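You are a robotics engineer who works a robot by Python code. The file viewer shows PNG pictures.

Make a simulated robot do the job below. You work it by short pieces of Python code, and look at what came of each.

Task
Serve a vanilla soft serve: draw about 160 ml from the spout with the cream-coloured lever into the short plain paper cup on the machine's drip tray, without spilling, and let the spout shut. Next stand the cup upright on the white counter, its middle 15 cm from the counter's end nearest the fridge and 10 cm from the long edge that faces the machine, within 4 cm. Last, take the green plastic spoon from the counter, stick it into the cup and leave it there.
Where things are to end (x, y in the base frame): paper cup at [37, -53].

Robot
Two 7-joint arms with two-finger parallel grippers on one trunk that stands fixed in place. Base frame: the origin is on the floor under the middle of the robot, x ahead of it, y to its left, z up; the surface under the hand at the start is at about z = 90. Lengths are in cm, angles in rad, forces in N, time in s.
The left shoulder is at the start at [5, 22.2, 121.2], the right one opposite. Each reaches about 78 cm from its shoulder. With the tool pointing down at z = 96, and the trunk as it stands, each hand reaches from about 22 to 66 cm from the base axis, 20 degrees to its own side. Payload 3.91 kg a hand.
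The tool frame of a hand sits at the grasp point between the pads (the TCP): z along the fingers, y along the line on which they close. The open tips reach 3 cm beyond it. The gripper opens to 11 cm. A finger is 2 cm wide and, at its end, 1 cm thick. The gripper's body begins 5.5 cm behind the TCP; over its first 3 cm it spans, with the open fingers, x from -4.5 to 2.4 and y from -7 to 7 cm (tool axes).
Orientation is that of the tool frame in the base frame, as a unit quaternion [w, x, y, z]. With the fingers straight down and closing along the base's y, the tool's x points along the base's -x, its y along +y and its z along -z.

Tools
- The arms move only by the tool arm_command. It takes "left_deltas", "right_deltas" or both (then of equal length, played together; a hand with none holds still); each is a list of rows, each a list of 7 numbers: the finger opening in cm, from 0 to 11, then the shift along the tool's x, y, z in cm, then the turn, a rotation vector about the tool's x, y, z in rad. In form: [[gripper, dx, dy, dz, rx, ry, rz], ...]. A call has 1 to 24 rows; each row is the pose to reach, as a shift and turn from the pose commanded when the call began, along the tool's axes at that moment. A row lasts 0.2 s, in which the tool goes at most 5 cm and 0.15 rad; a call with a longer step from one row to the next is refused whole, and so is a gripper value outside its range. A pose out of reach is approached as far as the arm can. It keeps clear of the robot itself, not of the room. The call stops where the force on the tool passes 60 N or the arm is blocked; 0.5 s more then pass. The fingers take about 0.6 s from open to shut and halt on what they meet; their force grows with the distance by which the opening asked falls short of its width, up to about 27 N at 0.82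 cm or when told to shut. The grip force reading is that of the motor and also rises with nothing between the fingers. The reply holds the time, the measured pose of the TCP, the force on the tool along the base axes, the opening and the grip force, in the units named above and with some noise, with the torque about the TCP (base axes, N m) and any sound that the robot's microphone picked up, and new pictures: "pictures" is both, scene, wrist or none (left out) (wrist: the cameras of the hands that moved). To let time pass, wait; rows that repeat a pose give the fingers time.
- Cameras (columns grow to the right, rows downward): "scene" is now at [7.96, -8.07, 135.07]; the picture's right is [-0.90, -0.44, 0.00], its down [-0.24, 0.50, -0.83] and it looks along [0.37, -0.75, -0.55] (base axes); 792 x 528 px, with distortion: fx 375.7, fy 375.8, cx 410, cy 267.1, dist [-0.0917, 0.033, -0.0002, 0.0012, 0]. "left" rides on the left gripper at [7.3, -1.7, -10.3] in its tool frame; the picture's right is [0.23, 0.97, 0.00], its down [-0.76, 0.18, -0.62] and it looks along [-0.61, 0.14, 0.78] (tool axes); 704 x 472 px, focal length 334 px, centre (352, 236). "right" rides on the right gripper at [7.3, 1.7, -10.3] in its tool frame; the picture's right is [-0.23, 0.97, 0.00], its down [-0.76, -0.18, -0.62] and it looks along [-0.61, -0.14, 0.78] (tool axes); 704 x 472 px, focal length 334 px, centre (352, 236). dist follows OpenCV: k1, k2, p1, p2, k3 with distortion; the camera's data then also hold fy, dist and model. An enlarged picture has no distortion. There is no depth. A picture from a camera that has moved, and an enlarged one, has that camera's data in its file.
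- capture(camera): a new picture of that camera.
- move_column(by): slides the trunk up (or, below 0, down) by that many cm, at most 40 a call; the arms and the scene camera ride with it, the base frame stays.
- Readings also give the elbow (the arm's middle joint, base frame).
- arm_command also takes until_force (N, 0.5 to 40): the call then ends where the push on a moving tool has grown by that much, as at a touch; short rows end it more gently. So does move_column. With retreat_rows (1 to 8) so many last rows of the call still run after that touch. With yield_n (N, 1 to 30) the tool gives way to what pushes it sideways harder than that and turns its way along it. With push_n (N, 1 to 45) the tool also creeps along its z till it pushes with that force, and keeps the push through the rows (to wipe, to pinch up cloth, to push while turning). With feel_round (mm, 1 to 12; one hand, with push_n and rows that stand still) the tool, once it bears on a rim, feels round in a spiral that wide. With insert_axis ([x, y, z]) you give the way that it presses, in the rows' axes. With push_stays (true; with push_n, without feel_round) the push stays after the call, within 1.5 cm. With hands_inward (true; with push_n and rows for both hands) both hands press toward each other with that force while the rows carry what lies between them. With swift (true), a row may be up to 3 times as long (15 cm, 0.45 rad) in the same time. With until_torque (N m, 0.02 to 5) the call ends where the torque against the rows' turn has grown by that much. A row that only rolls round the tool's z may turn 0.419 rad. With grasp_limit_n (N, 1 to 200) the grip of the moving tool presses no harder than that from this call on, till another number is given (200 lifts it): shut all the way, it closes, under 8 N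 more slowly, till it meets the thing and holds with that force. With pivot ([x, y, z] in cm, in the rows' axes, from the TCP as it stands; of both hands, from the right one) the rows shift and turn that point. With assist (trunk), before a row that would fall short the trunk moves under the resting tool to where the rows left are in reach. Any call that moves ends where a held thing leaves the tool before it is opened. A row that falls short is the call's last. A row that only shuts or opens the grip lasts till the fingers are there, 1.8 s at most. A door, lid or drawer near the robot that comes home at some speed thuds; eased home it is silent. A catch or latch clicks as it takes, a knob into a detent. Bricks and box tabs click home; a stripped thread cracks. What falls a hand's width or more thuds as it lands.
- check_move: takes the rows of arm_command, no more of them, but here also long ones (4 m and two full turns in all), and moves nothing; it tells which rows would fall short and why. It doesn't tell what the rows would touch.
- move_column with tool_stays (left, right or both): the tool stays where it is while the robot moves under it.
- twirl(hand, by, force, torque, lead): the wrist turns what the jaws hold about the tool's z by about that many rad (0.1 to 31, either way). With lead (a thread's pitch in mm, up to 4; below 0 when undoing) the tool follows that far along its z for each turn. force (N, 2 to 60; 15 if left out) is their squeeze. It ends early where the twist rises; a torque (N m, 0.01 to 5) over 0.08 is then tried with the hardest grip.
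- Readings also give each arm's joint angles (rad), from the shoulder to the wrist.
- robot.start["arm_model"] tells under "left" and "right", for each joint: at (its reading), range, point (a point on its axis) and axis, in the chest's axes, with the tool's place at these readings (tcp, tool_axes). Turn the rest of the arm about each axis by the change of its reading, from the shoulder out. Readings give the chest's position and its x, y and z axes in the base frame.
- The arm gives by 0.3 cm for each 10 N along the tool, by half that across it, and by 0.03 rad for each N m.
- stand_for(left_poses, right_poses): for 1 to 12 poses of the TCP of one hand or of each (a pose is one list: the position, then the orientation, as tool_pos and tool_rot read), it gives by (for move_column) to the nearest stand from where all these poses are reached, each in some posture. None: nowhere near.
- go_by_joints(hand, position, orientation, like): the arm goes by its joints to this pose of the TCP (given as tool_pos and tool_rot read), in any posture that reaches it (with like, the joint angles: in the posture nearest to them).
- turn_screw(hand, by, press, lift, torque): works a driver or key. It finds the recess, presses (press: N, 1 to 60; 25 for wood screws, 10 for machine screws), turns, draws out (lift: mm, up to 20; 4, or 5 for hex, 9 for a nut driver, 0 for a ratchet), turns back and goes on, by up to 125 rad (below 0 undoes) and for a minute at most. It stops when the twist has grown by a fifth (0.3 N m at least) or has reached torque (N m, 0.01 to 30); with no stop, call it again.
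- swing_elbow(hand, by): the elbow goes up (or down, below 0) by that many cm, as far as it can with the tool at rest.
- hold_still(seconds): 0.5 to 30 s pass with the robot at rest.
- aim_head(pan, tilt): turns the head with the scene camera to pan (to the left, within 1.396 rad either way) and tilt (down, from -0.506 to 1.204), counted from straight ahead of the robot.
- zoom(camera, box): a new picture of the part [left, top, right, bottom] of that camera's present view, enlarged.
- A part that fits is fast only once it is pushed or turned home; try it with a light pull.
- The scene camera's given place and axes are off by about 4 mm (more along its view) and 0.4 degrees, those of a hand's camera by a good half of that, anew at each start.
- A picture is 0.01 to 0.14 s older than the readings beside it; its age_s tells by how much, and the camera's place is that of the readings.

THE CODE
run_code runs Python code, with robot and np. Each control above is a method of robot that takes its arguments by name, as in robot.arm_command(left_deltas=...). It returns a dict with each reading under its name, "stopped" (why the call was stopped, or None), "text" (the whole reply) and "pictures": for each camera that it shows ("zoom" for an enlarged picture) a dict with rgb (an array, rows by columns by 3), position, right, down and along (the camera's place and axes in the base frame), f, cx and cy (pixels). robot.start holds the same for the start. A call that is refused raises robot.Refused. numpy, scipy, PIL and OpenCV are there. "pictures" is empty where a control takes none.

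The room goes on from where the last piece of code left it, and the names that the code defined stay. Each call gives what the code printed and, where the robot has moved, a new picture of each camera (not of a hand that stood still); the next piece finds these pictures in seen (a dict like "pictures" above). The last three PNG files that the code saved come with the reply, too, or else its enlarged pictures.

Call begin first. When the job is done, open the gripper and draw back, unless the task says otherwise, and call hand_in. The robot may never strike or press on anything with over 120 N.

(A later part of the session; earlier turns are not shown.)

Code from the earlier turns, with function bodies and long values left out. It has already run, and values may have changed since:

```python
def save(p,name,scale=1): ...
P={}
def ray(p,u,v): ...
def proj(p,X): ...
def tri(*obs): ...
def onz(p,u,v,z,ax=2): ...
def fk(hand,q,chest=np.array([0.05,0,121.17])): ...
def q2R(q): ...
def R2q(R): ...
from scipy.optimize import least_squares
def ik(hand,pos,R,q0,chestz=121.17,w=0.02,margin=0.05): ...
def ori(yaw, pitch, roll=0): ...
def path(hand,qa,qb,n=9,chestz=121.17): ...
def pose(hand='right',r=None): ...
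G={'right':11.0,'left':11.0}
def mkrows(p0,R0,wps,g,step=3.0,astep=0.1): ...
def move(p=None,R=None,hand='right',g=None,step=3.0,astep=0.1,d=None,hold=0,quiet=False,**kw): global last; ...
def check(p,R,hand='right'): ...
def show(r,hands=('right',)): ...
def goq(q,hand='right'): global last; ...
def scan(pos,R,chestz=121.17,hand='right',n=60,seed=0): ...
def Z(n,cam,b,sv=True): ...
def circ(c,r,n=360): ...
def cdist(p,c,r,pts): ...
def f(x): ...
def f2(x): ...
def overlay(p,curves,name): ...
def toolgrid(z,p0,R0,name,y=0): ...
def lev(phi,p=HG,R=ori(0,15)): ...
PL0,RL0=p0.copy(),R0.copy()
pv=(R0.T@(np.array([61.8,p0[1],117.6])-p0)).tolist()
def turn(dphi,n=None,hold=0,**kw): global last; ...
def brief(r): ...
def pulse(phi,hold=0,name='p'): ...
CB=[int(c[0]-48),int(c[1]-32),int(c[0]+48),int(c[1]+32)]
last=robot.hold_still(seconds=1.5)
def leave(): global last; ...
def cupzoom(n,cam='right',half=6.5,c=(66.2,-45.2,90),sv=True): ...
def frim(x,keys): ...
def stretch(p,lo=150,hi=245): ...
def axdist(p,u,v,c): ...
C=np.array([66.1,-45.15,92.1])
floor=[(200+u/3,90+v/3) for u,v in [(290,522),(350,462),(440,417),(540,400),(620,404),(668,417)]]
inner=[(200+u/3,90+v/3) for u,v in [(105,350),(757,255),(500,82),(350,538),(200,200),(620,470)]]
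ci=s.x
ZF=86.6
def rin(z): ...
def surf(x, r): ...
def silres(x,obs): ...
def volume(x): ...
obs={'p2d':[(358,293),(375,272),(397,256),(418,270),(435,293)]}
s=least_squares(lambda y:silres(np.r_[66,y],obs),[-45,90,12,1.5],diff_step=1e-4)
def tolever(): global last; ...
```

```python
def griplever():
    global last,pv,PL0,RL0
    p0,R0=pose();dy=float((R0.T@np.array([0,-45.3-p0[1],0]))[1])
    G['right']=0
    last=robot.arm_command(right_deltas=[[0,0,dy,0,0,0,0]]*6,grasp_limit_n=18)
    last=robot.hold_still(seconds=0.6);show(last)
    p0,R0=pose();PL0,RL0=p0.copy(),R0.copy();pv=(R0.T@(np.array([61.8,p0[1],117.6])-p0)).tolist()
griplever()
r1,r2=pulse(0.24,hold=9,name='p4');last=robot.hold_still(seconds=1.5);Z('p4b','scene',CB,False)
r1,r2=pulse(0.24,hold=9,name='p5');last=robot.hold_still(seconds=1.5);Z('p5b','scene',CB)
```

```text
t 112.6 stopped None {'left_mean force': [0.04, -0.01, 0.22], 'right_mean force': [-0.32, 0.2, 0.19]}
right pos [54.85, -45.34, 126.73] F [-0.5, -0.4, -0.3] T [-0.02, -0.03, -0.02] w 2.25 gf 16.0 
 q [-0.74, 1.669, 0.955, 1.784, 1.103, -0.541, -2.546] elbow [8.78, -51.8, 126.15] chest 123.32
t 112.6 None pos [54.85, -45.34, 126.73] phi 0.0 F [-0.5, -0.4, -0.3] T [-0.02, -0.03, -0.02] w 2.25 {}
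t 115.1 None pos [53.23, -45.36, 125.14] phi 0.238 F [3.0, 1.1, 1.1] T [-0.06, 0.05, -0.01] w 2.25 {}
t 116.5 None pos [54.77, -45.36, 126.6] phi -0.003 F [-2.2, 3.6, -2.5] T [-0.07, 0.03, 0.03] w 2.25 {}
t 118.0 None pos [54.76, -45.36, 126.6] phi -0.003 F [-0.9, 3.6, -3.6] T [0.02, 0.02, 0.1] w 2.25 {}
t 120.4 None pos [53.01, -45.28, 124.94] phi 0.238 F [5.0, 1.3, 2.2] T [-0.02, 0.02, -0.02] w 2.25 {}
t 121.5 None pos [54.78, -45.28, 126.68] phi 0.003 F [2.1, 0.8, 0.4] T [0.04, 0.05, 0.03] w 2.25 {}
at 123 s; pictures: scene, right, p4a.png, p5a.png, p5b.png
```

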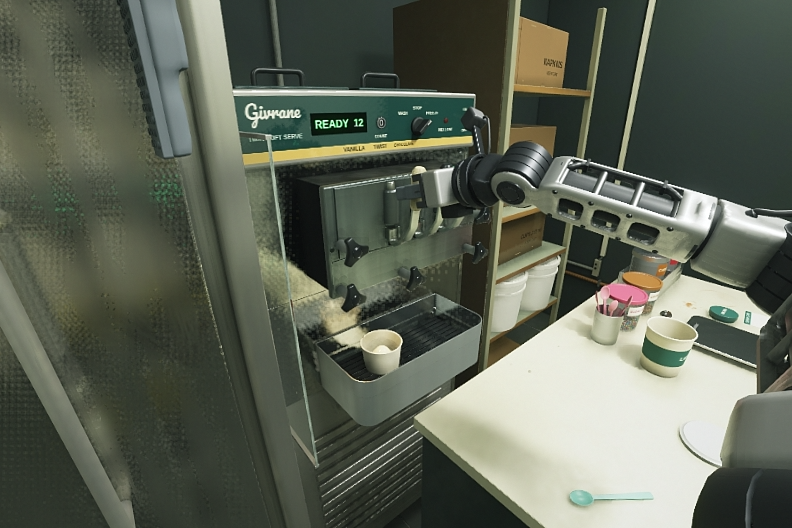

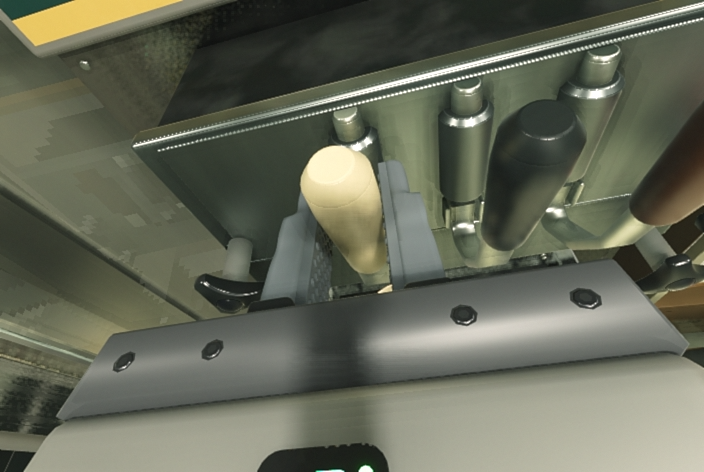

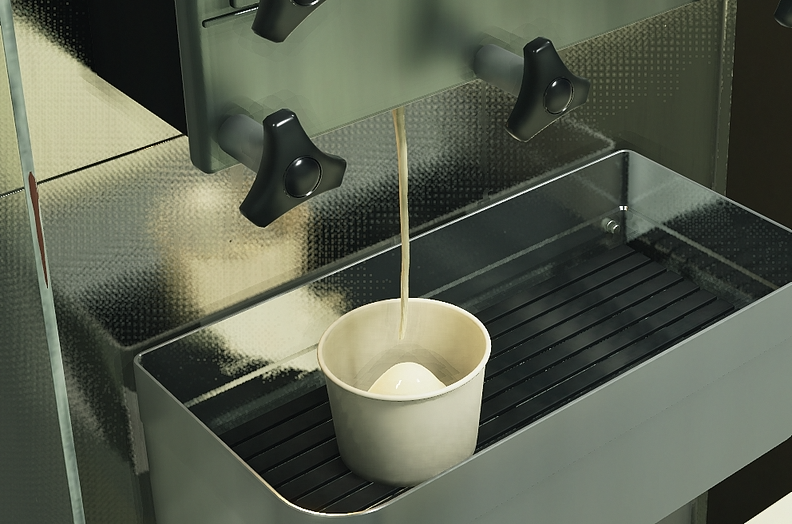

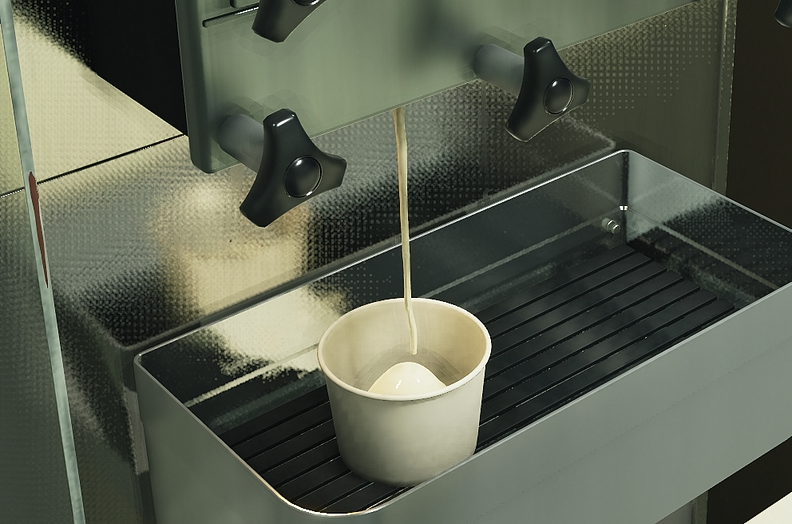

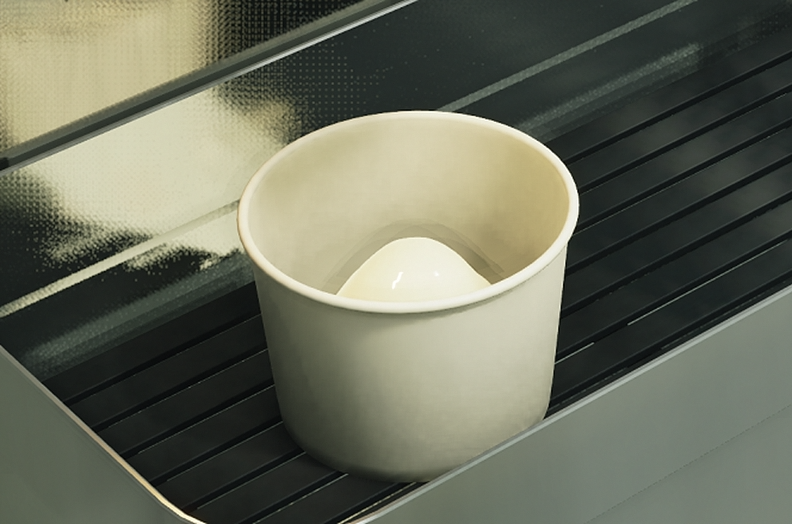

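```python
last=robot.hold_still(seconds=3);Z('p5c','scene',CB,False)
ims=[P[k]['rgb'][90:330,230:590] for k in('p3b','p4b','p5b','p5c')]
save(np.vstack([np.hstack(ims[:2]),np.hstack(ims[2:])]),'cmp.png',1.5)
leave()
move([45,-44,106],ori(-5,20),g=11,quiet=True)
move([55.5,-43,101],ori(-5,24),step=2,until_force=5)
cupzoom('v2');
```

```text
t 135.5 stopped None {"right joints allow a turn about the tool's z of": [6.283, -1.92]}
right pos [55.23, -43.56, 100.83] F [-0.1, 0.4, -0.1] T [0.01, -0.01, 0.01] w 10.94 gf 0.1 
 q [0.225, 1.096, -0.332, 1.723, 0.422, -0.559, -2.379] elbow [10.04, -48.39, 109.85] chest 123.08
 err [-0.27 -0.56 -0.17] [ 0.1  0.5 -0.2]
at 136 s; pictures: scene, right, cmp.png, v2.png
```

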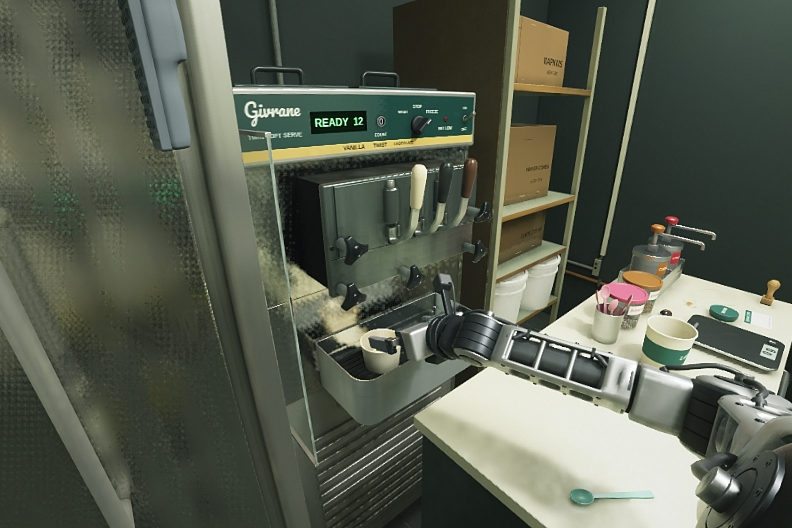

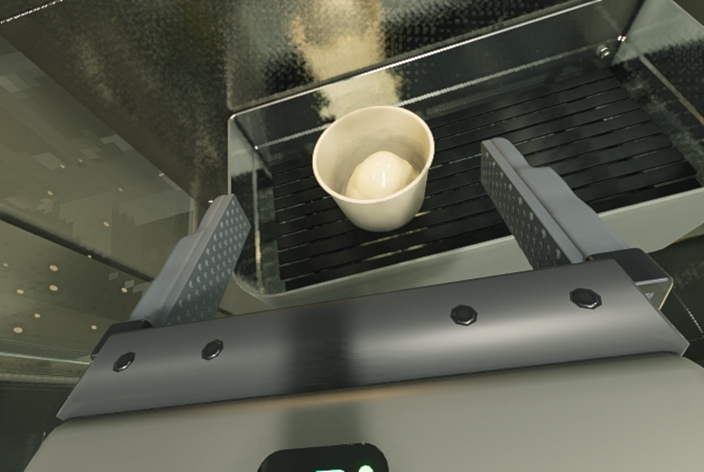

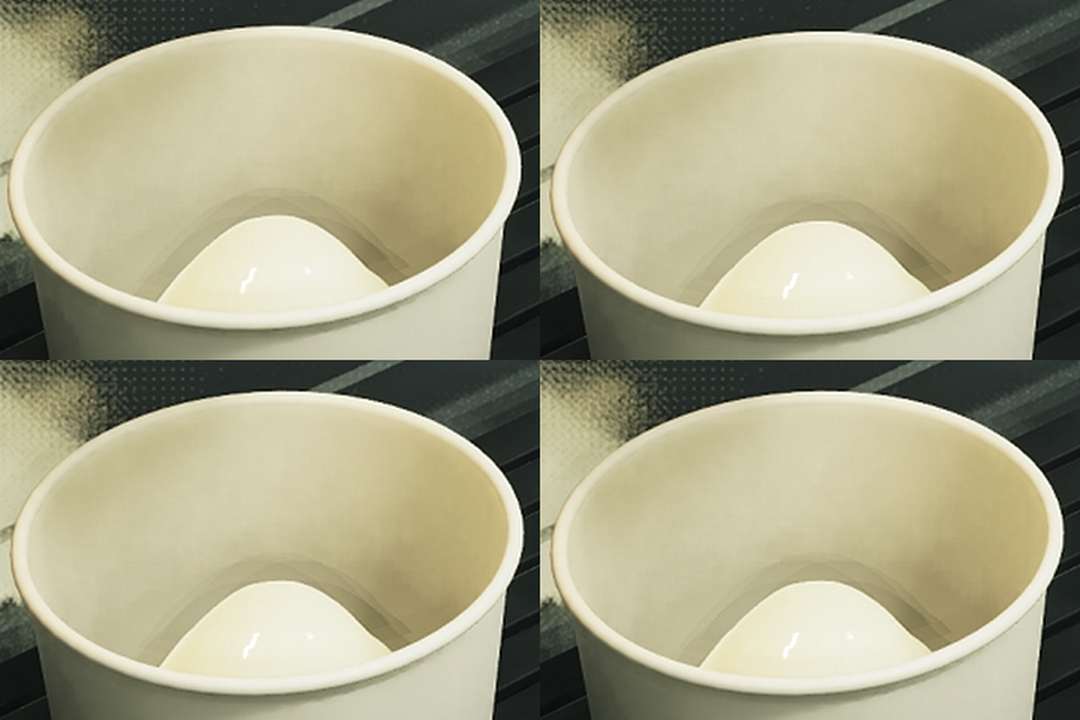

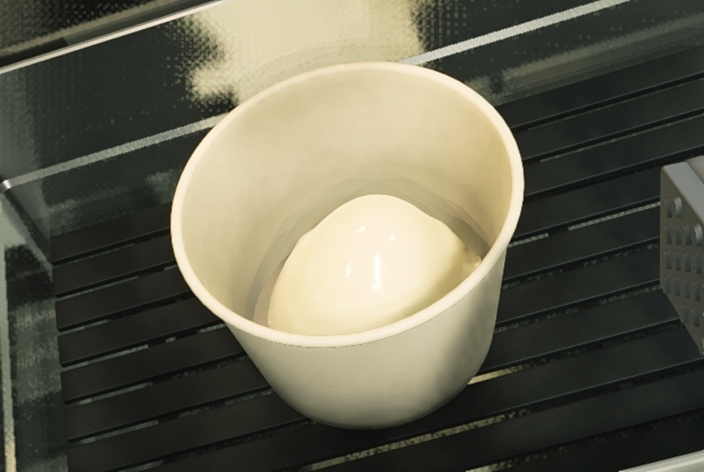

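```python
P['r6']=seen['right']
for i in range(4):
    last=robot.hold_still(seconds=15);print(last['time'],last['right_mean force'],last['left_mean force'])
print(last['text'])
cupzoom('v3');
```

```text
150.5 [-0.04, -0.04, 0.03] [0.02, -0.01, -0.03]
165.5 [-0.01, -0.06, 0.0] [-0.03, 0.04, -0.05]
180.5 [-0.06, -0.02, 0.04] [-0.03, 0.0, 0.04]
195.5 [0.01, -0.04, 0.02] [0.02, -0.03, 0.03]
time: 195.5
left_tool_pos: [27.94, -2.43, 140.44]
left_tool_rot: [0.0, 0.0, 1.0, 0.0]
left_wrist_force: [0.8, 1.3, 0.1]
left_mean force: [0.02, -0.03, 0.03]
left_ft_torque: [-0.02, 0.03, -0.04]
left_gripper_width: 10.96
left_gripper_force: 0.1
left_joint angles: [2.423, 0.084, -1.335, 1.271, -0.763, 2.012, -1.655]
left_elbow: [24.28, 22.77, 145.8]
right_tool_pos: [55.21, -43.53, 100.83]
right_tool_rot: [0.024, 0.84, -0.038, 0.54]
right_wrist_force: [0.5, -0.3, -0.2]
right_mean force: [0.01, -0.04, 0.02]
right_ft_torque: [-0.02, -0.04, 0.01]
right_gripper_width: 10.94
right_gripper_force: 0.0
right_joint angles: [0.223, 1.094, -0.332, 1.723, 0.421, -0.559, -2.377]
right_elbow: [10.04, -48.39, 109.85]
trunk travel left (down, up): [-47.5, 0.8]
chest position: [-0.02, -0.01, 123.08]
chest axes: [[1.0, 0.0, 0.0], [0.0, 1.0, 0.0], [0.0, 0.0, 1.0]]
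head pan, tilt: [-0.71, 0.414]
at 196 s; pictures: scene, v3.png
```

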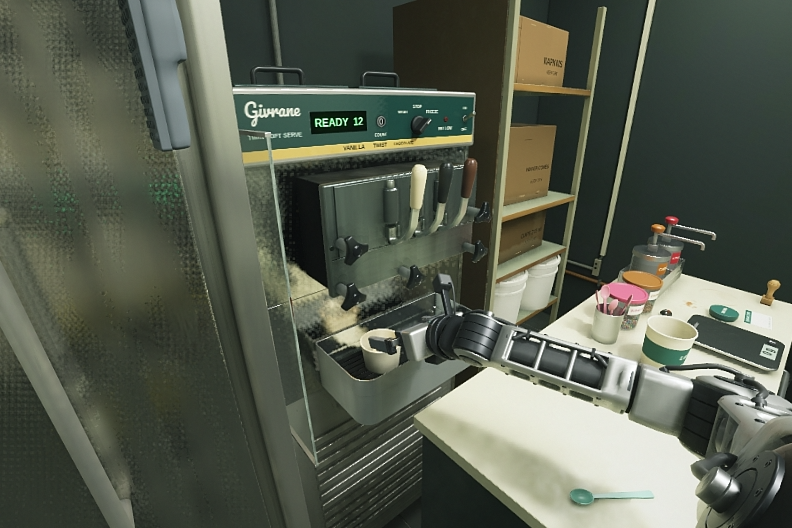

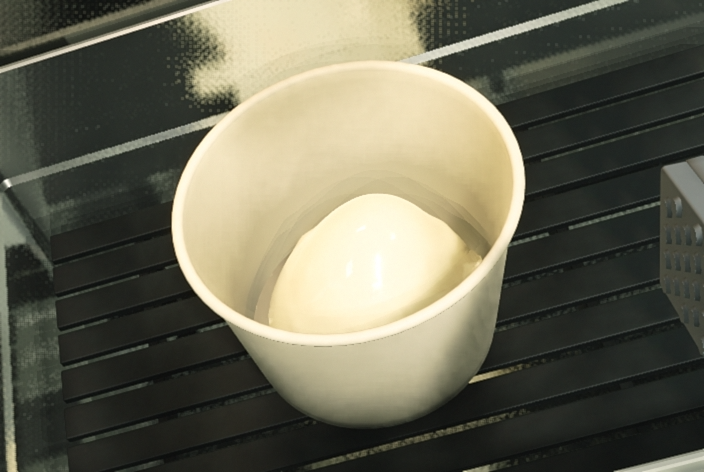

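```python
move([44,-46,108],ori(-5,20),quiet=True)
move([44,-58,138],ori(-15,0))
r=robot.aim_head(pan=-1.1,tilt=0.0);p=r['pictures']['scene']
last=robot.hold_still(seconds=0.5)
p0,R0=pose();c=proj(p,p0-9*R0[:,2]+2*R0[:,0])[0];print(c)
z=Z('g2','scene',[int(c[0]-105),int(c[1]-70),int(c[0]+105),int(c[1]+70)],False)
toolgrid(z,p0,R0,'g2.png');g2pose=(p0,R0)
```

```text
t 199.7 stopped None {"right joints allow a turn about the tool's z of": [5.934, -0.175]}
right pos [43.79, -57.96, 137.77] F [0.5, 0.3, -0.5] T [0.0, 0.03, 0.02] w 10.94 gf 0.1 
 q [-0.761, 1.375, 1.415, 1.789, 1.107, -0.714, -2.787] elbow [2.8, -51.85, 120.19] chest 123.2
 err [-0.21  0.04 -0.23] [0.1 0.2 0.1]
[394.15  285.924]
at 201 s; pictures: scene, right, g2.png
```

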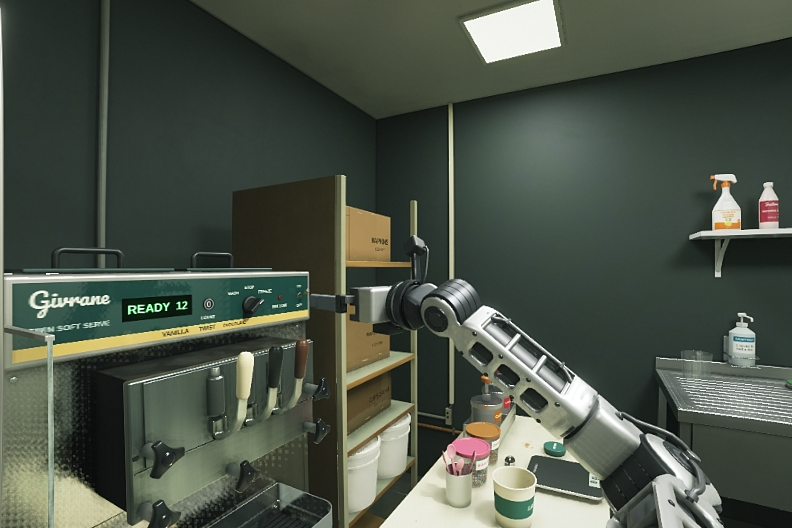

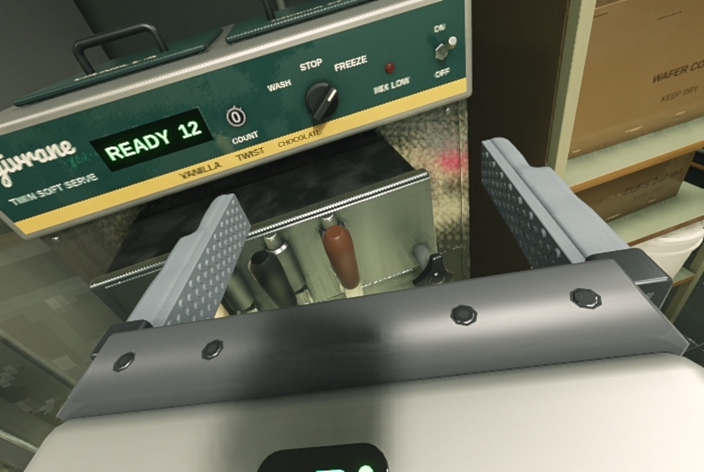

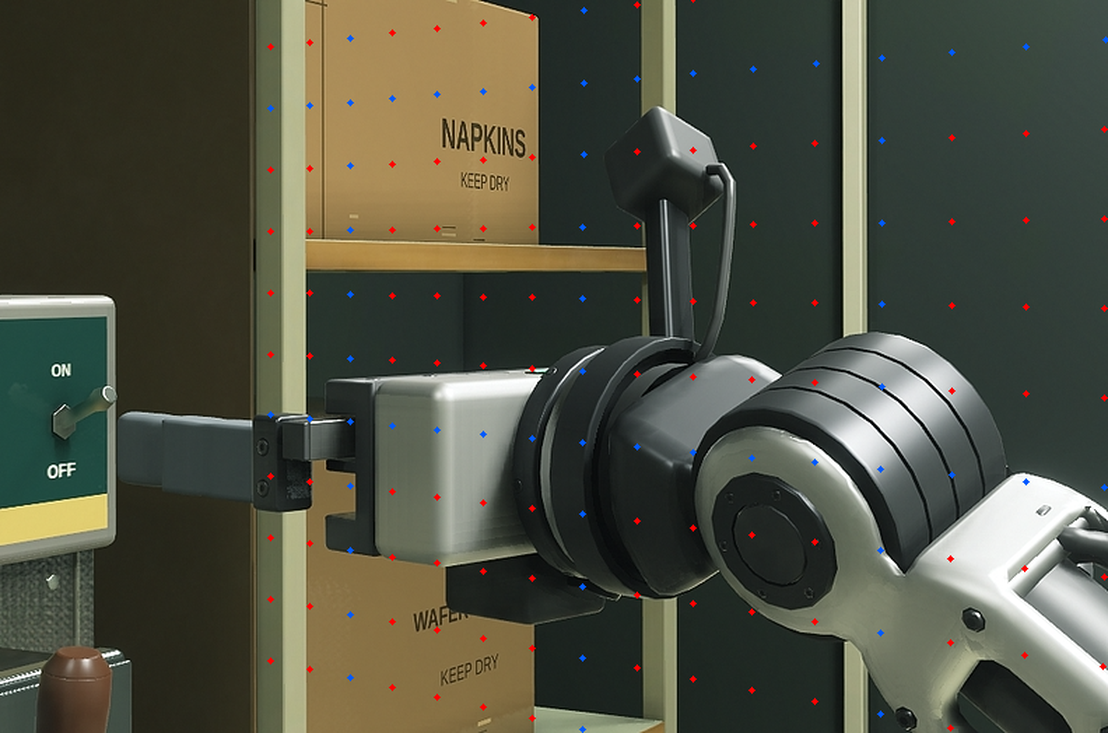

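```python
p0,R0=g2pose
def tooly(u,v,y):
    o,d=ray(P['g2'],u/1.4,v/1.4);o=R0.T@(o-p0);d=R0.T@d;return (o+d*(y-o[1])/d[1]).round(2)
print('tip top/bot',tooly(122,413,-6.3),tooly(122,484,-6.3))
print('finger root',tooly(254,420,-7),tooly(254,501,-7),tooly(257,510,-7),tooly(310,510,-7))
print('rail',tooly(327,380,-6.5),tooly(327,548,-6.5),tooly(435,564,-6))
for w in(1.5,2,2.5,3): print('bump',w,tooly(447,608,-w),tooly(510,622,-w),tooly(605,612,w))
for uv in[(605,150),(660,107),(715,135),(640,218),(606,190),(735,175)]: print('cam',uv,tooly(*uv,0.2),tooly(*uv,1.7))
print('wrist',tooly(660,597,0),tooly(650,337,0))
```

```text
tip top/bot [ 0.51 -6.3   2.98] [-1.61 -6.3   2.99]
finger root [ 0.76 -7.   -4.35] [-1.44 -7.   -4.35] [-1.67 -7.   -4.48] [-1.47 -7.   -6.75]
rail [ 1.92 -6.5  -6.83] [-2.52 -6.5  -6.83] [ -2.62  -6.   -10.49]
bump 1.5 [-4.87 -1.5  -6.05] [-4.95 -1.5  -8.62] [-4.98  1.5  -9.43]
bump 2 [-4.73 -2.   -6.59] [-4.81 -2.   -9.12] [-5.1   2.   -8.96]
bump 2.5 [-4.6  -2.5  -7.14] [-4.68 -2.5  -9.63] [-5.22  2.5  -8.5 ]
bump 3 [-4.47 -3.   -7.68] [ -4.55  -3.   -10.14] [-5.35  3.   -8.04]
cam (605, 150) [  8.13   0.2  -10.62] [ 8.25  1.7  -9.23]
cam (660, 107) [  9.21   0.2  -12.63] [  9.37   1.7  -11.32]
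cam (715, 135) [  8.38   0.2  -14.55] [  8.5    1.7  -13.32]
cam (640, 218) [  6.23   0.2  -11.91] [  6.28   1.7  -10.58]
cam (606, 190) [  7.02   0.2  -10.66] [ 7.1   1.7  -9.27]
cam (735, 175) [  7.31   0.2  -15.23] [  7.39   1.7  -14.02]
wrist [ -3.96   0.   -12.82] [  3.02   0.   -12.46]
at 201 s; pictures: none, as the robot has not moved
```

```python
def boxpts(x,y,z,s=0.4):
    g=[np.linspace(a,b,max(2,int((b-a)/s)+1)) for a,b in(x,y,z)]
    X,Y,Zz=np.meshgrid(*g,indexing='ij');m=(X==x[0])|(X==x[1])|(Y==y[0])|(Y==y[1])|(Zz==z[0])|(Zz==z[1])
    return np.c_[X[m],Y[m],Zz[m]]
def sph(c,r,n=300):
    v=np.random.default_rng(0).normal(size=(n,3));return np.array(c)+r*v/np.linalg.norm(v,axis=1)[:,None]
def cyl(r,z0,z1):
    t,z=np.meshgrid(np.linspace(0,2*np.pi,40),np.arange(z0,z1+.01,.5));return np.c_[r*np.cos(t.ravel()),r*np.sin(t.ravel()),z.ravel()]
def handpts(w):
    H=dict(body=boxpts((-2.4,2.4),(-6.5,6.5),(-10.6,-5.5)),bump=boxpts((-4.5,-2.2),(-2.3,2.3),(-9.3,-6.1)),cam=sph((8.2,1.9,-11.3),2.3),post=boxpts((3,8),(0.5,3),(-14.6,-11)),
      wrist=np.r_[cyl(3.7,-16,-10.5),sph((0,0,-19),4.8)],
      fing=np.concatenate([boxpts((-1.1,1.1),tuple(sorted((s*w/2,s*(w/2+1.6)))),(-5.5,3)) for s in(1,-1)]))
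    return H
OB=dict(wall=((56.6,57.1),(-69,-33.6),(79,92.4)),wallL=((56.6,74),(-34.1,-33.6),(79,92.4)),grate=((57,74),(-69,-33.6),(79,85.8)),back=((73.5,99),(-80,-23),(0,140)),block=((61.8,74),(-69,-33),(107.3,127.3)),
  nozzle=((64.3,67.7),(-59,-43.5),(106.5,108)),knobM=((57.1,59.5),(-51,-45.6),(106,111.5)),stemM=((59,62),(-49.4,-47.2),(107.7,110)),knobL=((56.9,62),(-37,-31.6),(106.7,112.3)),
  levers=((53.3,62),(-58.6,-44.2),(115,130.2)),counter=((-10,47.6),(-140,-37.9),(0,89.9)),glass=((55.3,75),(-23.2,-22.3),(81,136)))
def clear(p,R,w=11,extra=None,top=4):
    H=handpts(w);out=[]
    W={k:p+v@R.T for k,v in H.items()}
    if extra is not None: W['cup']=extra
    for k,X in W.items():
        for n,b in OB.items():
            lo=np.array([a for a,_ in b]);hi=np.array([a for _,a in b]);d=np.maximum(lo-X,X-hi)
            dist=np.where((d>0).any(1),np.linalg.norm(np.clip(d,0,None),axis=1),d.max(1)).min();out.append((round(float(dist),1),k,n))
    return sorted(out)[:top]
RC=ori(0,34,180);TG=np.array([65.4,-45.15,91.3])
def cuppts(d): return np.concatenate([circ([66.1+d[0],-45.15+d[1],z+d[2]],3.65+(z-85.7)*0.14,60) for z in np.linspace(85.7,92.2,10)])
print('approach')
for d in [(-18,0,14),(-10,0,9),(-6,0,6),(-3,0,4),(-1,0,2),(0,0,0)]: print(d,clear(TG+d,RC))
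print('out')
for d in [(0,0,1.5),(0,0,4),(-3,2.5,4.5),(-3.5,3,8),(-8,3,8.5),(-15,3,8.5),(-22,0,8.5)]: print(d,clear(TG+d,RC,8.6,cuppts(d)))
for rl in(90,180): move([44,-56,130],ori(-10,5,rl),step=4,astep=0.14)
r=robot.aim_head(pan=-0.72,tilt=0.55)
```

```text
approach
(-18, 0, 14) [(6.8, 'fing', 'knobL'), (6.8, 'fing', 'knobM'), (8.8, 'bump', 'levers'), (9.2, 'fing', 'stemM')]
(-10, 0, 9) [(4.2, 'bump', 'knobM'), (4.6, 'fing', 'knobM'), (5.0, 'body', 'knobM'), (5.2, 'body', 'knobL')]
(-6, 0, 6) [(1.4, 'bump', 'knobM'), (3.5, 'body', 'knobM'), (3.9, 'bump', 'stemM'), (4.3, 'body', 'knobL')]
(-3, 0, 4) [(1.8, 'bump', 'knobM'), (2.2, 'wrist', 'knobM'), (2.7, 'cam', 'counter'), (3.5, 'body', 'knobM')]
(-1, 0, 2) [(1.8, 'cam', 'counter'), (2.4, 'body', 'wall'), (2.8, 'wrist', 'knobM'), (3.7, 'fing', 'wall')]
(0, 0, 0) [(1.3, 'body', 'wall'), (1.7, 'cam', 'counter'), (2.6, 'wrist', 'wall'), (2.9, 'cam', 'wall')]
out
(0, 0, 1.5) [(1.4, 'cup', 'grate'), (2.2, 'cam', 'counter'), (2.6, 'body', 'wall'), (2.6, 'wrist', 'knobM')]
(0, 0, 4) [(0.6, 'wrist', 'knobM'), (1.9, 'bump', 'knobM'), (2.8, 'body', 'knobM'), (2.8, 'cup', 'back')]
(-3, 2.5, 4.5) [(1.4, 'bump', 'knobM'), (2.1, 'cup', 'wall'), (2.6, 'wrist', 'knobM'), (2.8, 'fing', 'wallL')]
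(-3.5, 3, 8) [(0.5, 'body', 'knobM'), (1.0, 'body', 'knobL'), (1.2, 'bump', 'knobM'), (2.3, 'cup', 'wall')]
(-8, 3, 8.5) [(1.8, 'cup', 'wall'), (2.5, 'bump', 'knobM'), (3.1, 'body', 'knobM'), (3.3, 'body', 'knobL')]
(-15, 3, 8.5) [(2.6, 'cup', 'wall'), (4.3, 'cup', 'counter'), (5.8, 'cup', 'knobM'), (6.4, 'cup', 'wallL')]
(-22, 0, 8.5) [(4.3, 'cup', 'counter'), (7.1, 'cam', 'counter'), (7.3, 'fing', 'counter'), (9.0, 'cup', 'wall')]
t 204.2 stopped None {"right joints allow a turn about the tool's z of": [6.283, -1.745]}
right pos [44.23, -55.9, 130.03] F [-0.7, -0.1, -0.2] T [0.02, 0.0, 0.01] w 10.94 gf 0.1 
 q [-0.656, 1.246, 1.183, 1.887, 1.134, -0.661, -1.288] elbow [0.83, -51.33, 117.1] chest 123.5
 err [0.23 0.1  0.03] [ 0.4 -0.  -0.4]
t 207.0 stopped None {"right joints allow a turn about the tool's z of": [5.411, -3.316]}
right pos [43.94, -56.07, 129.99] F [-0.4, -0.1, -0.5] T [-0.03, -0.04, 0.01] w 10.94 gf 0.1 
 q [-0.421, 1.206, 1.045, 1.887, 1.134, -0.759, 0.199] elbow [2.09, -50.71, 114.62] chest 123.06
 err [-0.06 -0.07 -0.01] [-0.1 -0.  -0.2]
at 208 s; pictures: scene, right
```

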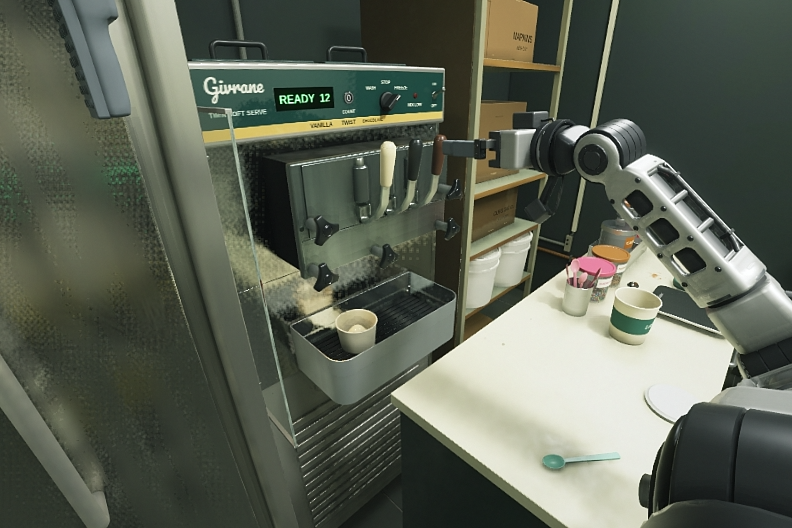

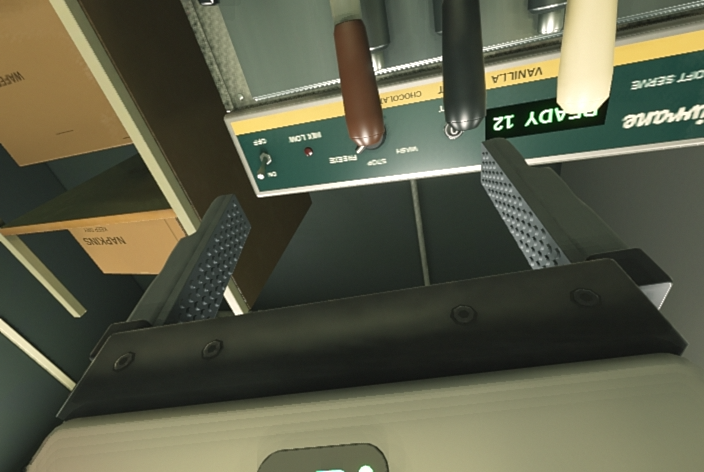

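```python
move([45,-47,112],ori(0,25,180),quiet=True)
move(TG+[-18,0,13],RC,step=2)
check(TG,RC)
move(TG+[-10,0,7.5],RC,step=1.5,until_force=4)
c=proj(robot.capture(camera='scene')['pictures']['scene'],[58,-45,96])[0]
Z('a1','scene',[int(c[0]-120),int(c[1]-80),int(c[0]+120),int(c[1]+80)]);
```

```text
t 211.6 stopped None {"right joints allow a turn about the tool's z of": [5.585, -3.665]}
right pos [47.08, -45.12, 104.22] F [0.1, -0.6, 0.0] T [-0.04, 0.02, -0.02] w 10.94 gf 0.0 
 q [-0.501, 1.299, 0.389, 1.96, 0.911, -0.627, 0.478] elbow [3.05, -51.08, 115.9] chest 123.31
 err [-0.32  0.03 -0.08] [-0.1  0.2  0.1]
every row is in reach
t 216.0 stopped None {"right joints allow a turn about the tool's z of": [5.411, -4.712]}
right pos [55.44, -44.84, 99.13] F [-0.6, 0.7, -0.5] T [0.02, 0.0, -0.03] w 10.94 gf 0.1 
 q [0.309, 1.096, -0.356, 1.595, 0.864, -0.621, 0.311] elbow [11.05, -48.23, 110.85] chest 123.58
 err [0.04 0.31 0.33] [-0.   0.2  0.3]
at 216 s; pictures: scene, right, a1.png
```

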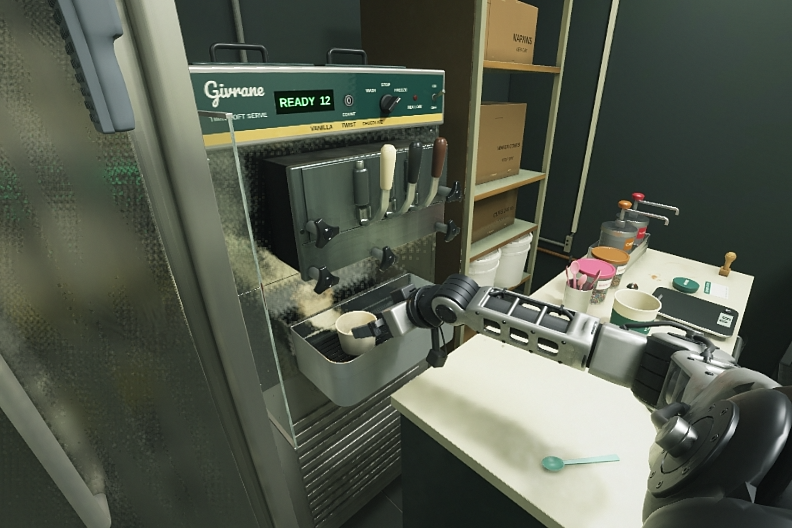

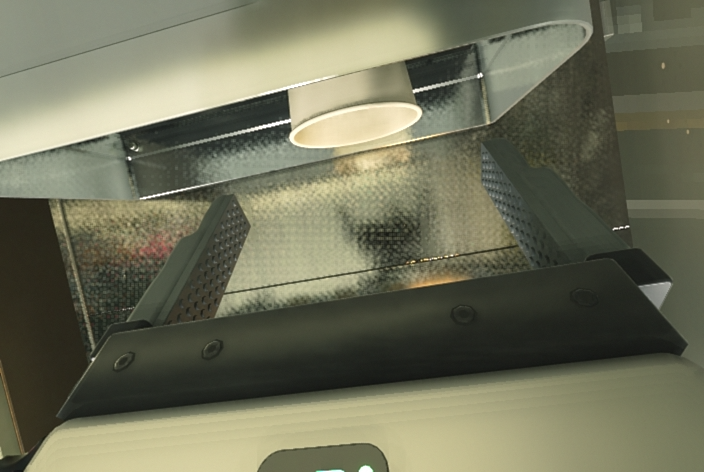

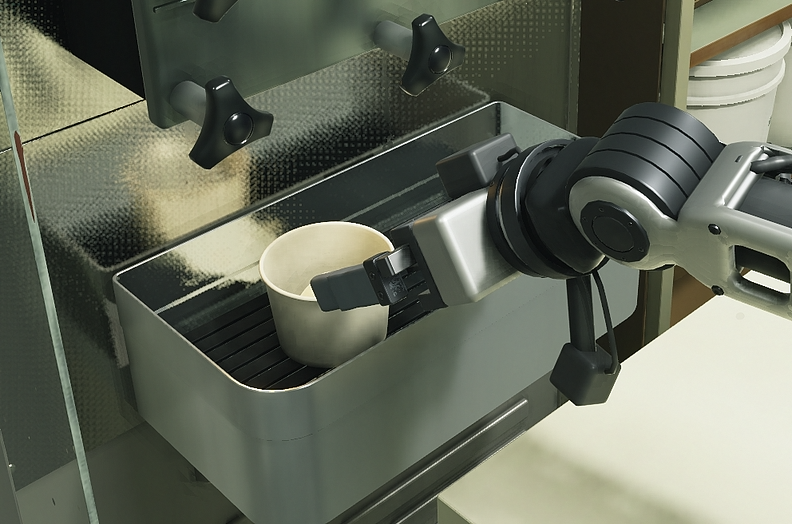

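```python
P['r7']=seen['right']
z=Z('a2','right',[270,60,440,170],False)
def z2z(src,dst,uv): 
    o,d=ray(P[src],*uv);return proj(P[dst],o+20*d)[0]
overlay(z,[circ([66.1,-45.15,92.05],4.57,60)],'a2.png')
move(TG+[-3.5,0,3.6],RC,step=1,until_force=3)
c=proj(robot.capture(camera='scene')['pictures']['scene'],[58,-45,96])[0];AB=[int(c[0]-120),int(c[1]-80),int(c[0]+120),int(c[1]+80)]
Z('a3','scene',AB);
```

```text
t 219.5 stopped None {"right joints allow a turn about the tool's z of": [5.061, -5.934]}
right pos [61.94, -45.23, 94.58] F [-0.4, 0.7, 1.1] T [0.02, -0.03, -0.01] w 10.94 gf 0.0 
 q [0.564, 0.859, -0.494, 1.211, 0.918, -0.553, 0.052] elbow [17.44, -44.17, 107.76] chest 123.58
 err [ 0.04 -0.08 -0.32] [ 0.3 -0.3 -0.4]
at 219 s; pictures: scene, right, a2.png, a3.png
```

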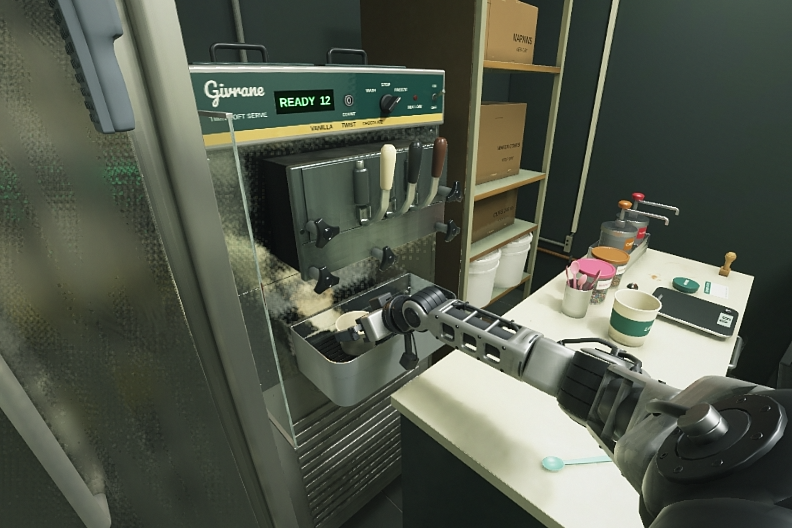

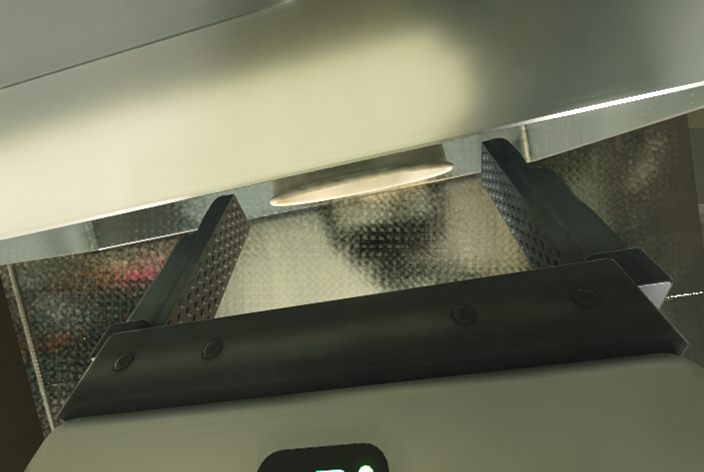

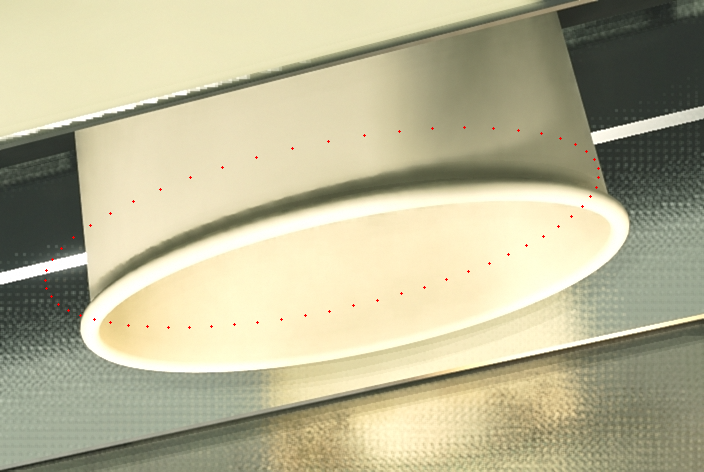

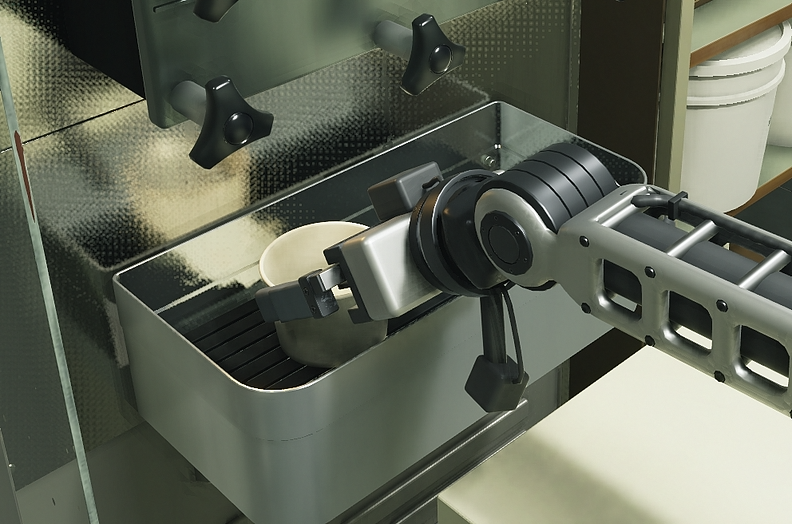

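```python
P['r8']=seen['right']
for k,b in OB.items(): OB[k]=(b[0],b[1],(b[2][0]+0.45,b[2][1]+(0.45 if k!='counter' else 0.2)))
TG=np.array([65.3,-45.0,91.75])
def cuppts(d): return np.concatenate([circ([66.0+d[0],-45.0+d[1],z+0.45+d[2]],3.65+(z-85.7)*0.14,60) for z in np.linspace(85.7,92.2,10)])
move(TG+[-1,0,1.5],RC,step=0.7,until_force=2.5)
if not last['stopped']: move(TG,RC,step=0.5,until_force=2.5)
Z('a4','scene',AB);
```

```text
t 221.0 stopped None {"right joints allow a turn about the tool's z of": [5.061, -6.283]}
right pos [64.36, -45.0, 93.29] F [0.1, 0.4, -0.2] T [-0.01, 0.01, -0.01] w 10.94 gf 0.0 
 q [0.672, 0.768, -0.539, 1.026, 0.99, -0.525, -0.098] elbow [20.13, -42.28, 107.57] chest 123.58
 err [0.06 0.   0.04] [0.1 0.2 0.3]
t 222.2 stopped None {"right joints allow a turn about the tool's z of": [5.061, -6.283]}
right pos [65.16, -44.86, 91.75] F [-0.4, -0.1, -0.4] T [0.0, -0.04, 0.03] w 10.94 gf 0.1 
 q [0.698, 0.719, -0.553, 0.932, 1.002, -0.48, -0.152] elbow [20.83, -40.82, 107.13] chest 123.58
 err [-0.14  0.14  0.  ] [-0.4  0.1 -0.2]
at 222 s; pictures: scene, right, a4.png
```

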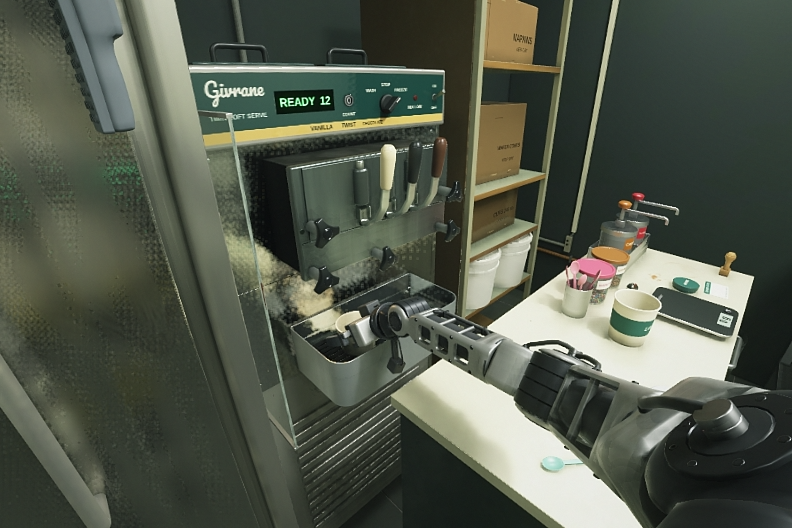

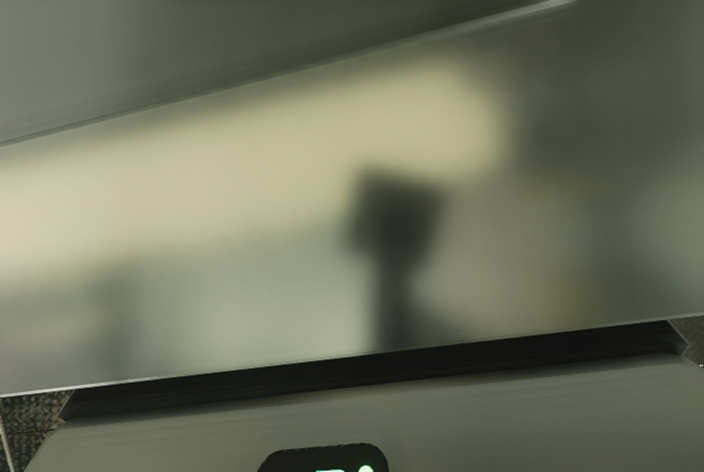

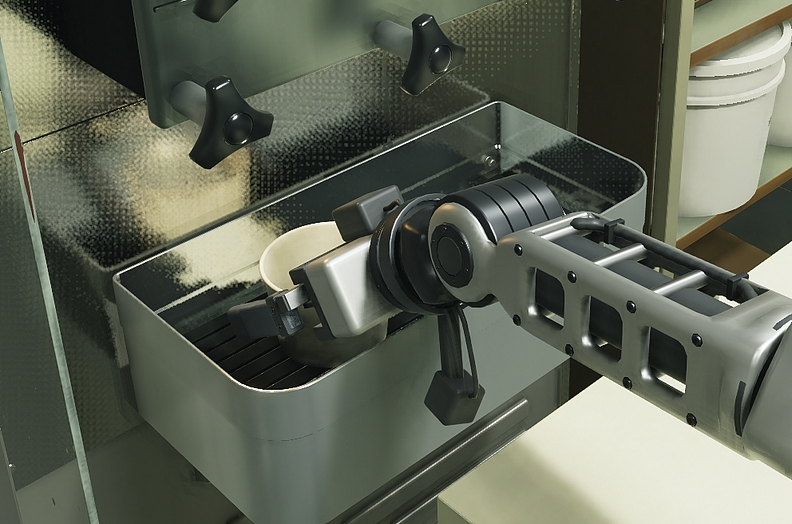

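```python
last=robot.hold_still(seconds=30);print('tare',last['right_mean force'])
p0,R0=pose();dd=(R0.T@(TG+[0.1,0,-0.1]-p0)).tolist()
last=robot.arm_command(right_deltas=[[10.2]+dd+[0,0,0]]*2)
G['right']=0
last=robot.arm_command(right_deltas=[[0,0,0,0,0,0,0]]*8,grasp_limit_n=5);show(last)
last=robot.hold_still(seconds=2);show(last)
c=proj(robot.capture(camera='scene')['pictures']['scene'],[64,-45,91])[0];AB2=[int(c[0]-60),int(c[1]-40),int(c[0]+60),int(c[1]+40)]
Z('a5','scene',AB2);
```

```text
tare [0.0, -0.01, -0.03]
t 256.4 stopped None {'left_mean force': [0.13, 0.01, 0.19], 'right_mean force': [-0.07, 0.08, 0.65], "right joints allow a turn about the tool's z of": [5.061, -3.142]}
right pos [65.37, -45.0, 91.68] F [0.3, 0.1, 0.4] T [-0.02, -0.02, 0.03] w 7.67 gf 3.1 
 q [0.712, 0.71, -0.555, 0.902, 1.026, -0.473, -0.187] elbow [21.54, -40.66, 107.33] chest 123.57
t 258.4 stopped None {'left_mean force': [-0.17, -0.15, -0.03], 'right_mean force': [-0.14, -0.05, 1.52]}
right pos [65.41, -45.07, 91.66] F [0.5, -1.3, 2.6] T [0.0, 0.03, 0.0] w 7.51 gf 3.1 
 q [0.716, 0.709, -0.555, 0.895, 1.035, -0.471, -0.197] elbow [21.74, -40.89, 107.15] chest 123.58
at 258 s; pictures: scene, right, a5.png
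```

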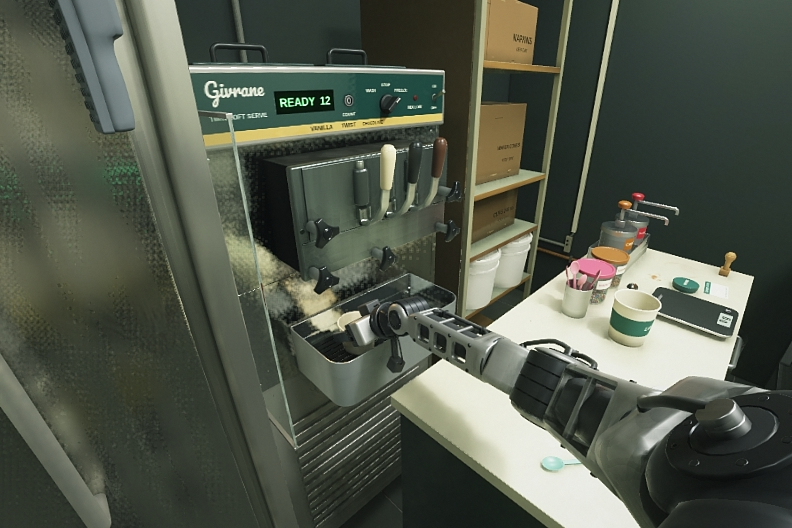

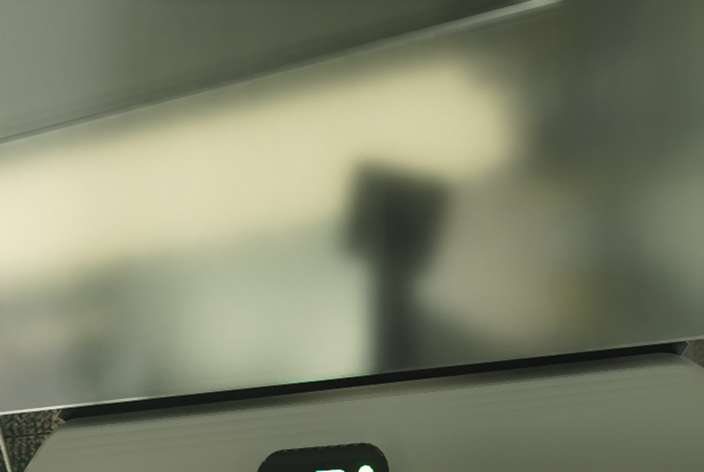

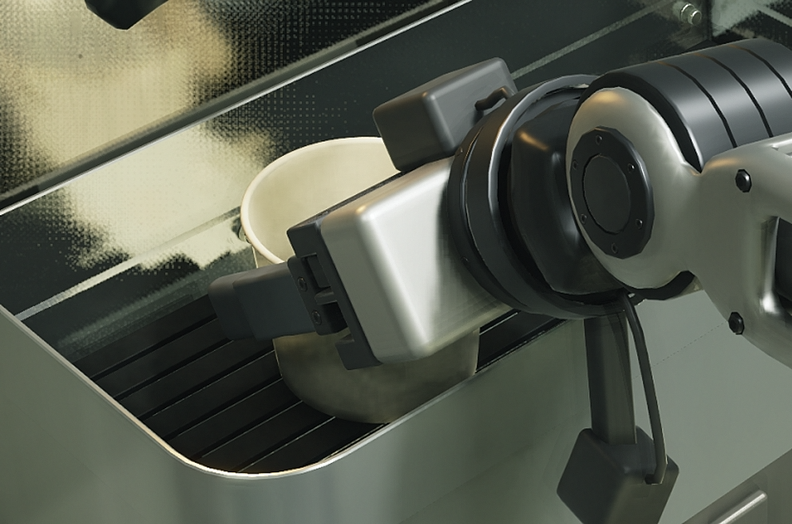

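```python
for i in range(3):
    last=robot.hold_still(seconds=1);print(last['right_gripper_width'],last['right_gripper_force'],last['right_mean force'])
overlay(P['a5'],[circ([66.15,-45.15,92.0],4.58,80),circ([66.15,-45.15,85.6],3.6,60)],'a5o.png')
```

```text
7.51 2.8 [0.3, -0.55, 2.21]
7.5 2.8 [0.1, 0.0, 0.51]
7.5 2.9 [-0.23, 0.13, 0.31]
at 261 s; pictures: scene, a5o.png
```

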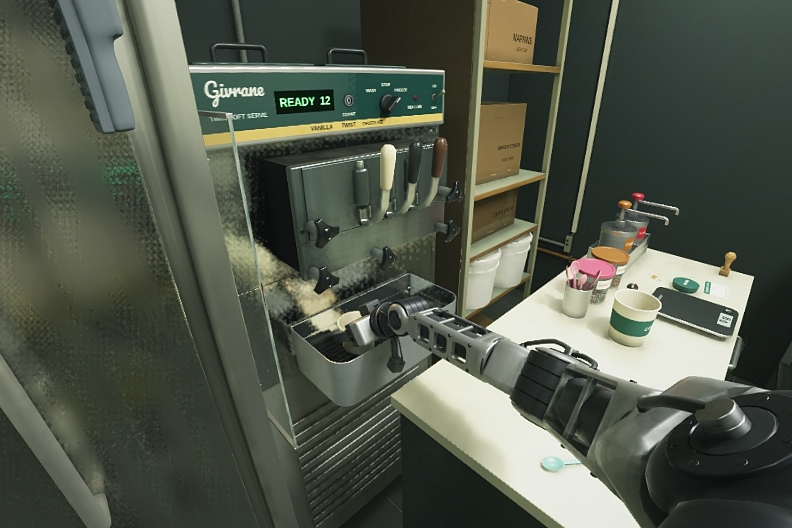

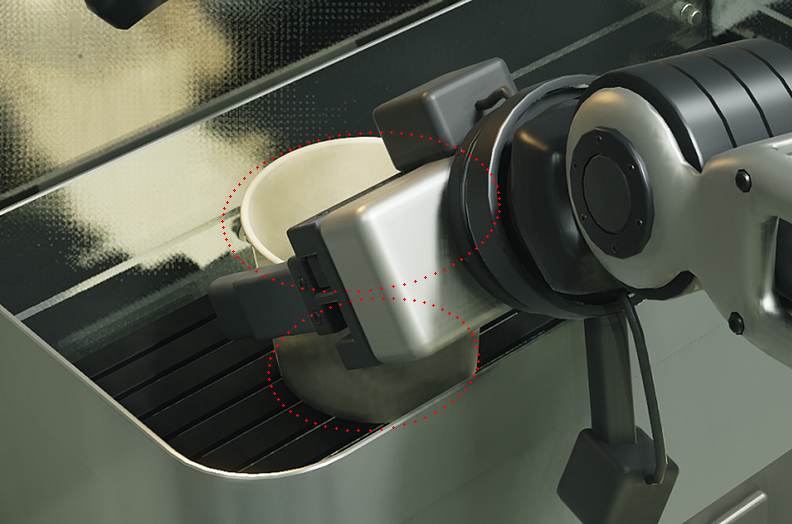

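```python
move(d=[0,0,1.5],step=0.5)
ws=[]
for i in range(3):
    last=robot.hold_still(seconds=25);print(last['right_gripper_width'],last['right_gripper_force'],last['right_mean force']);ws.append(last['right_mean force'][2])
print(np.mean(ws))
Z('a6','scene',AB2);
```

```text
t 263.0 stopped None {"right joints allow a turn about the tool's z of": [5.061, -6.283]}
right pos [65.43, -45.32, 93.28] F [-0.2, 0.8, 0.1] T [0.01, 0.0, 0.01] w 8.43 gf 0.5 
 q [0.716, 0.733, -0.546, 0.948, 1.004, -0.51, -0.148] elbow [21.43, -41.45, 107.49] chest 123.58
 err [ 0.03 -0.24  0.13] [0. 0. 0.]
7.46 3.2 [0.11, -0.04, 0.68]
7.49 3.2 [0.04, -0.01, 0.72]
7.49 2.9 [-0.05, -0.04, 0.66]
0.6866666666666666
at 338 s; pictures: scene, right, a6.png
```

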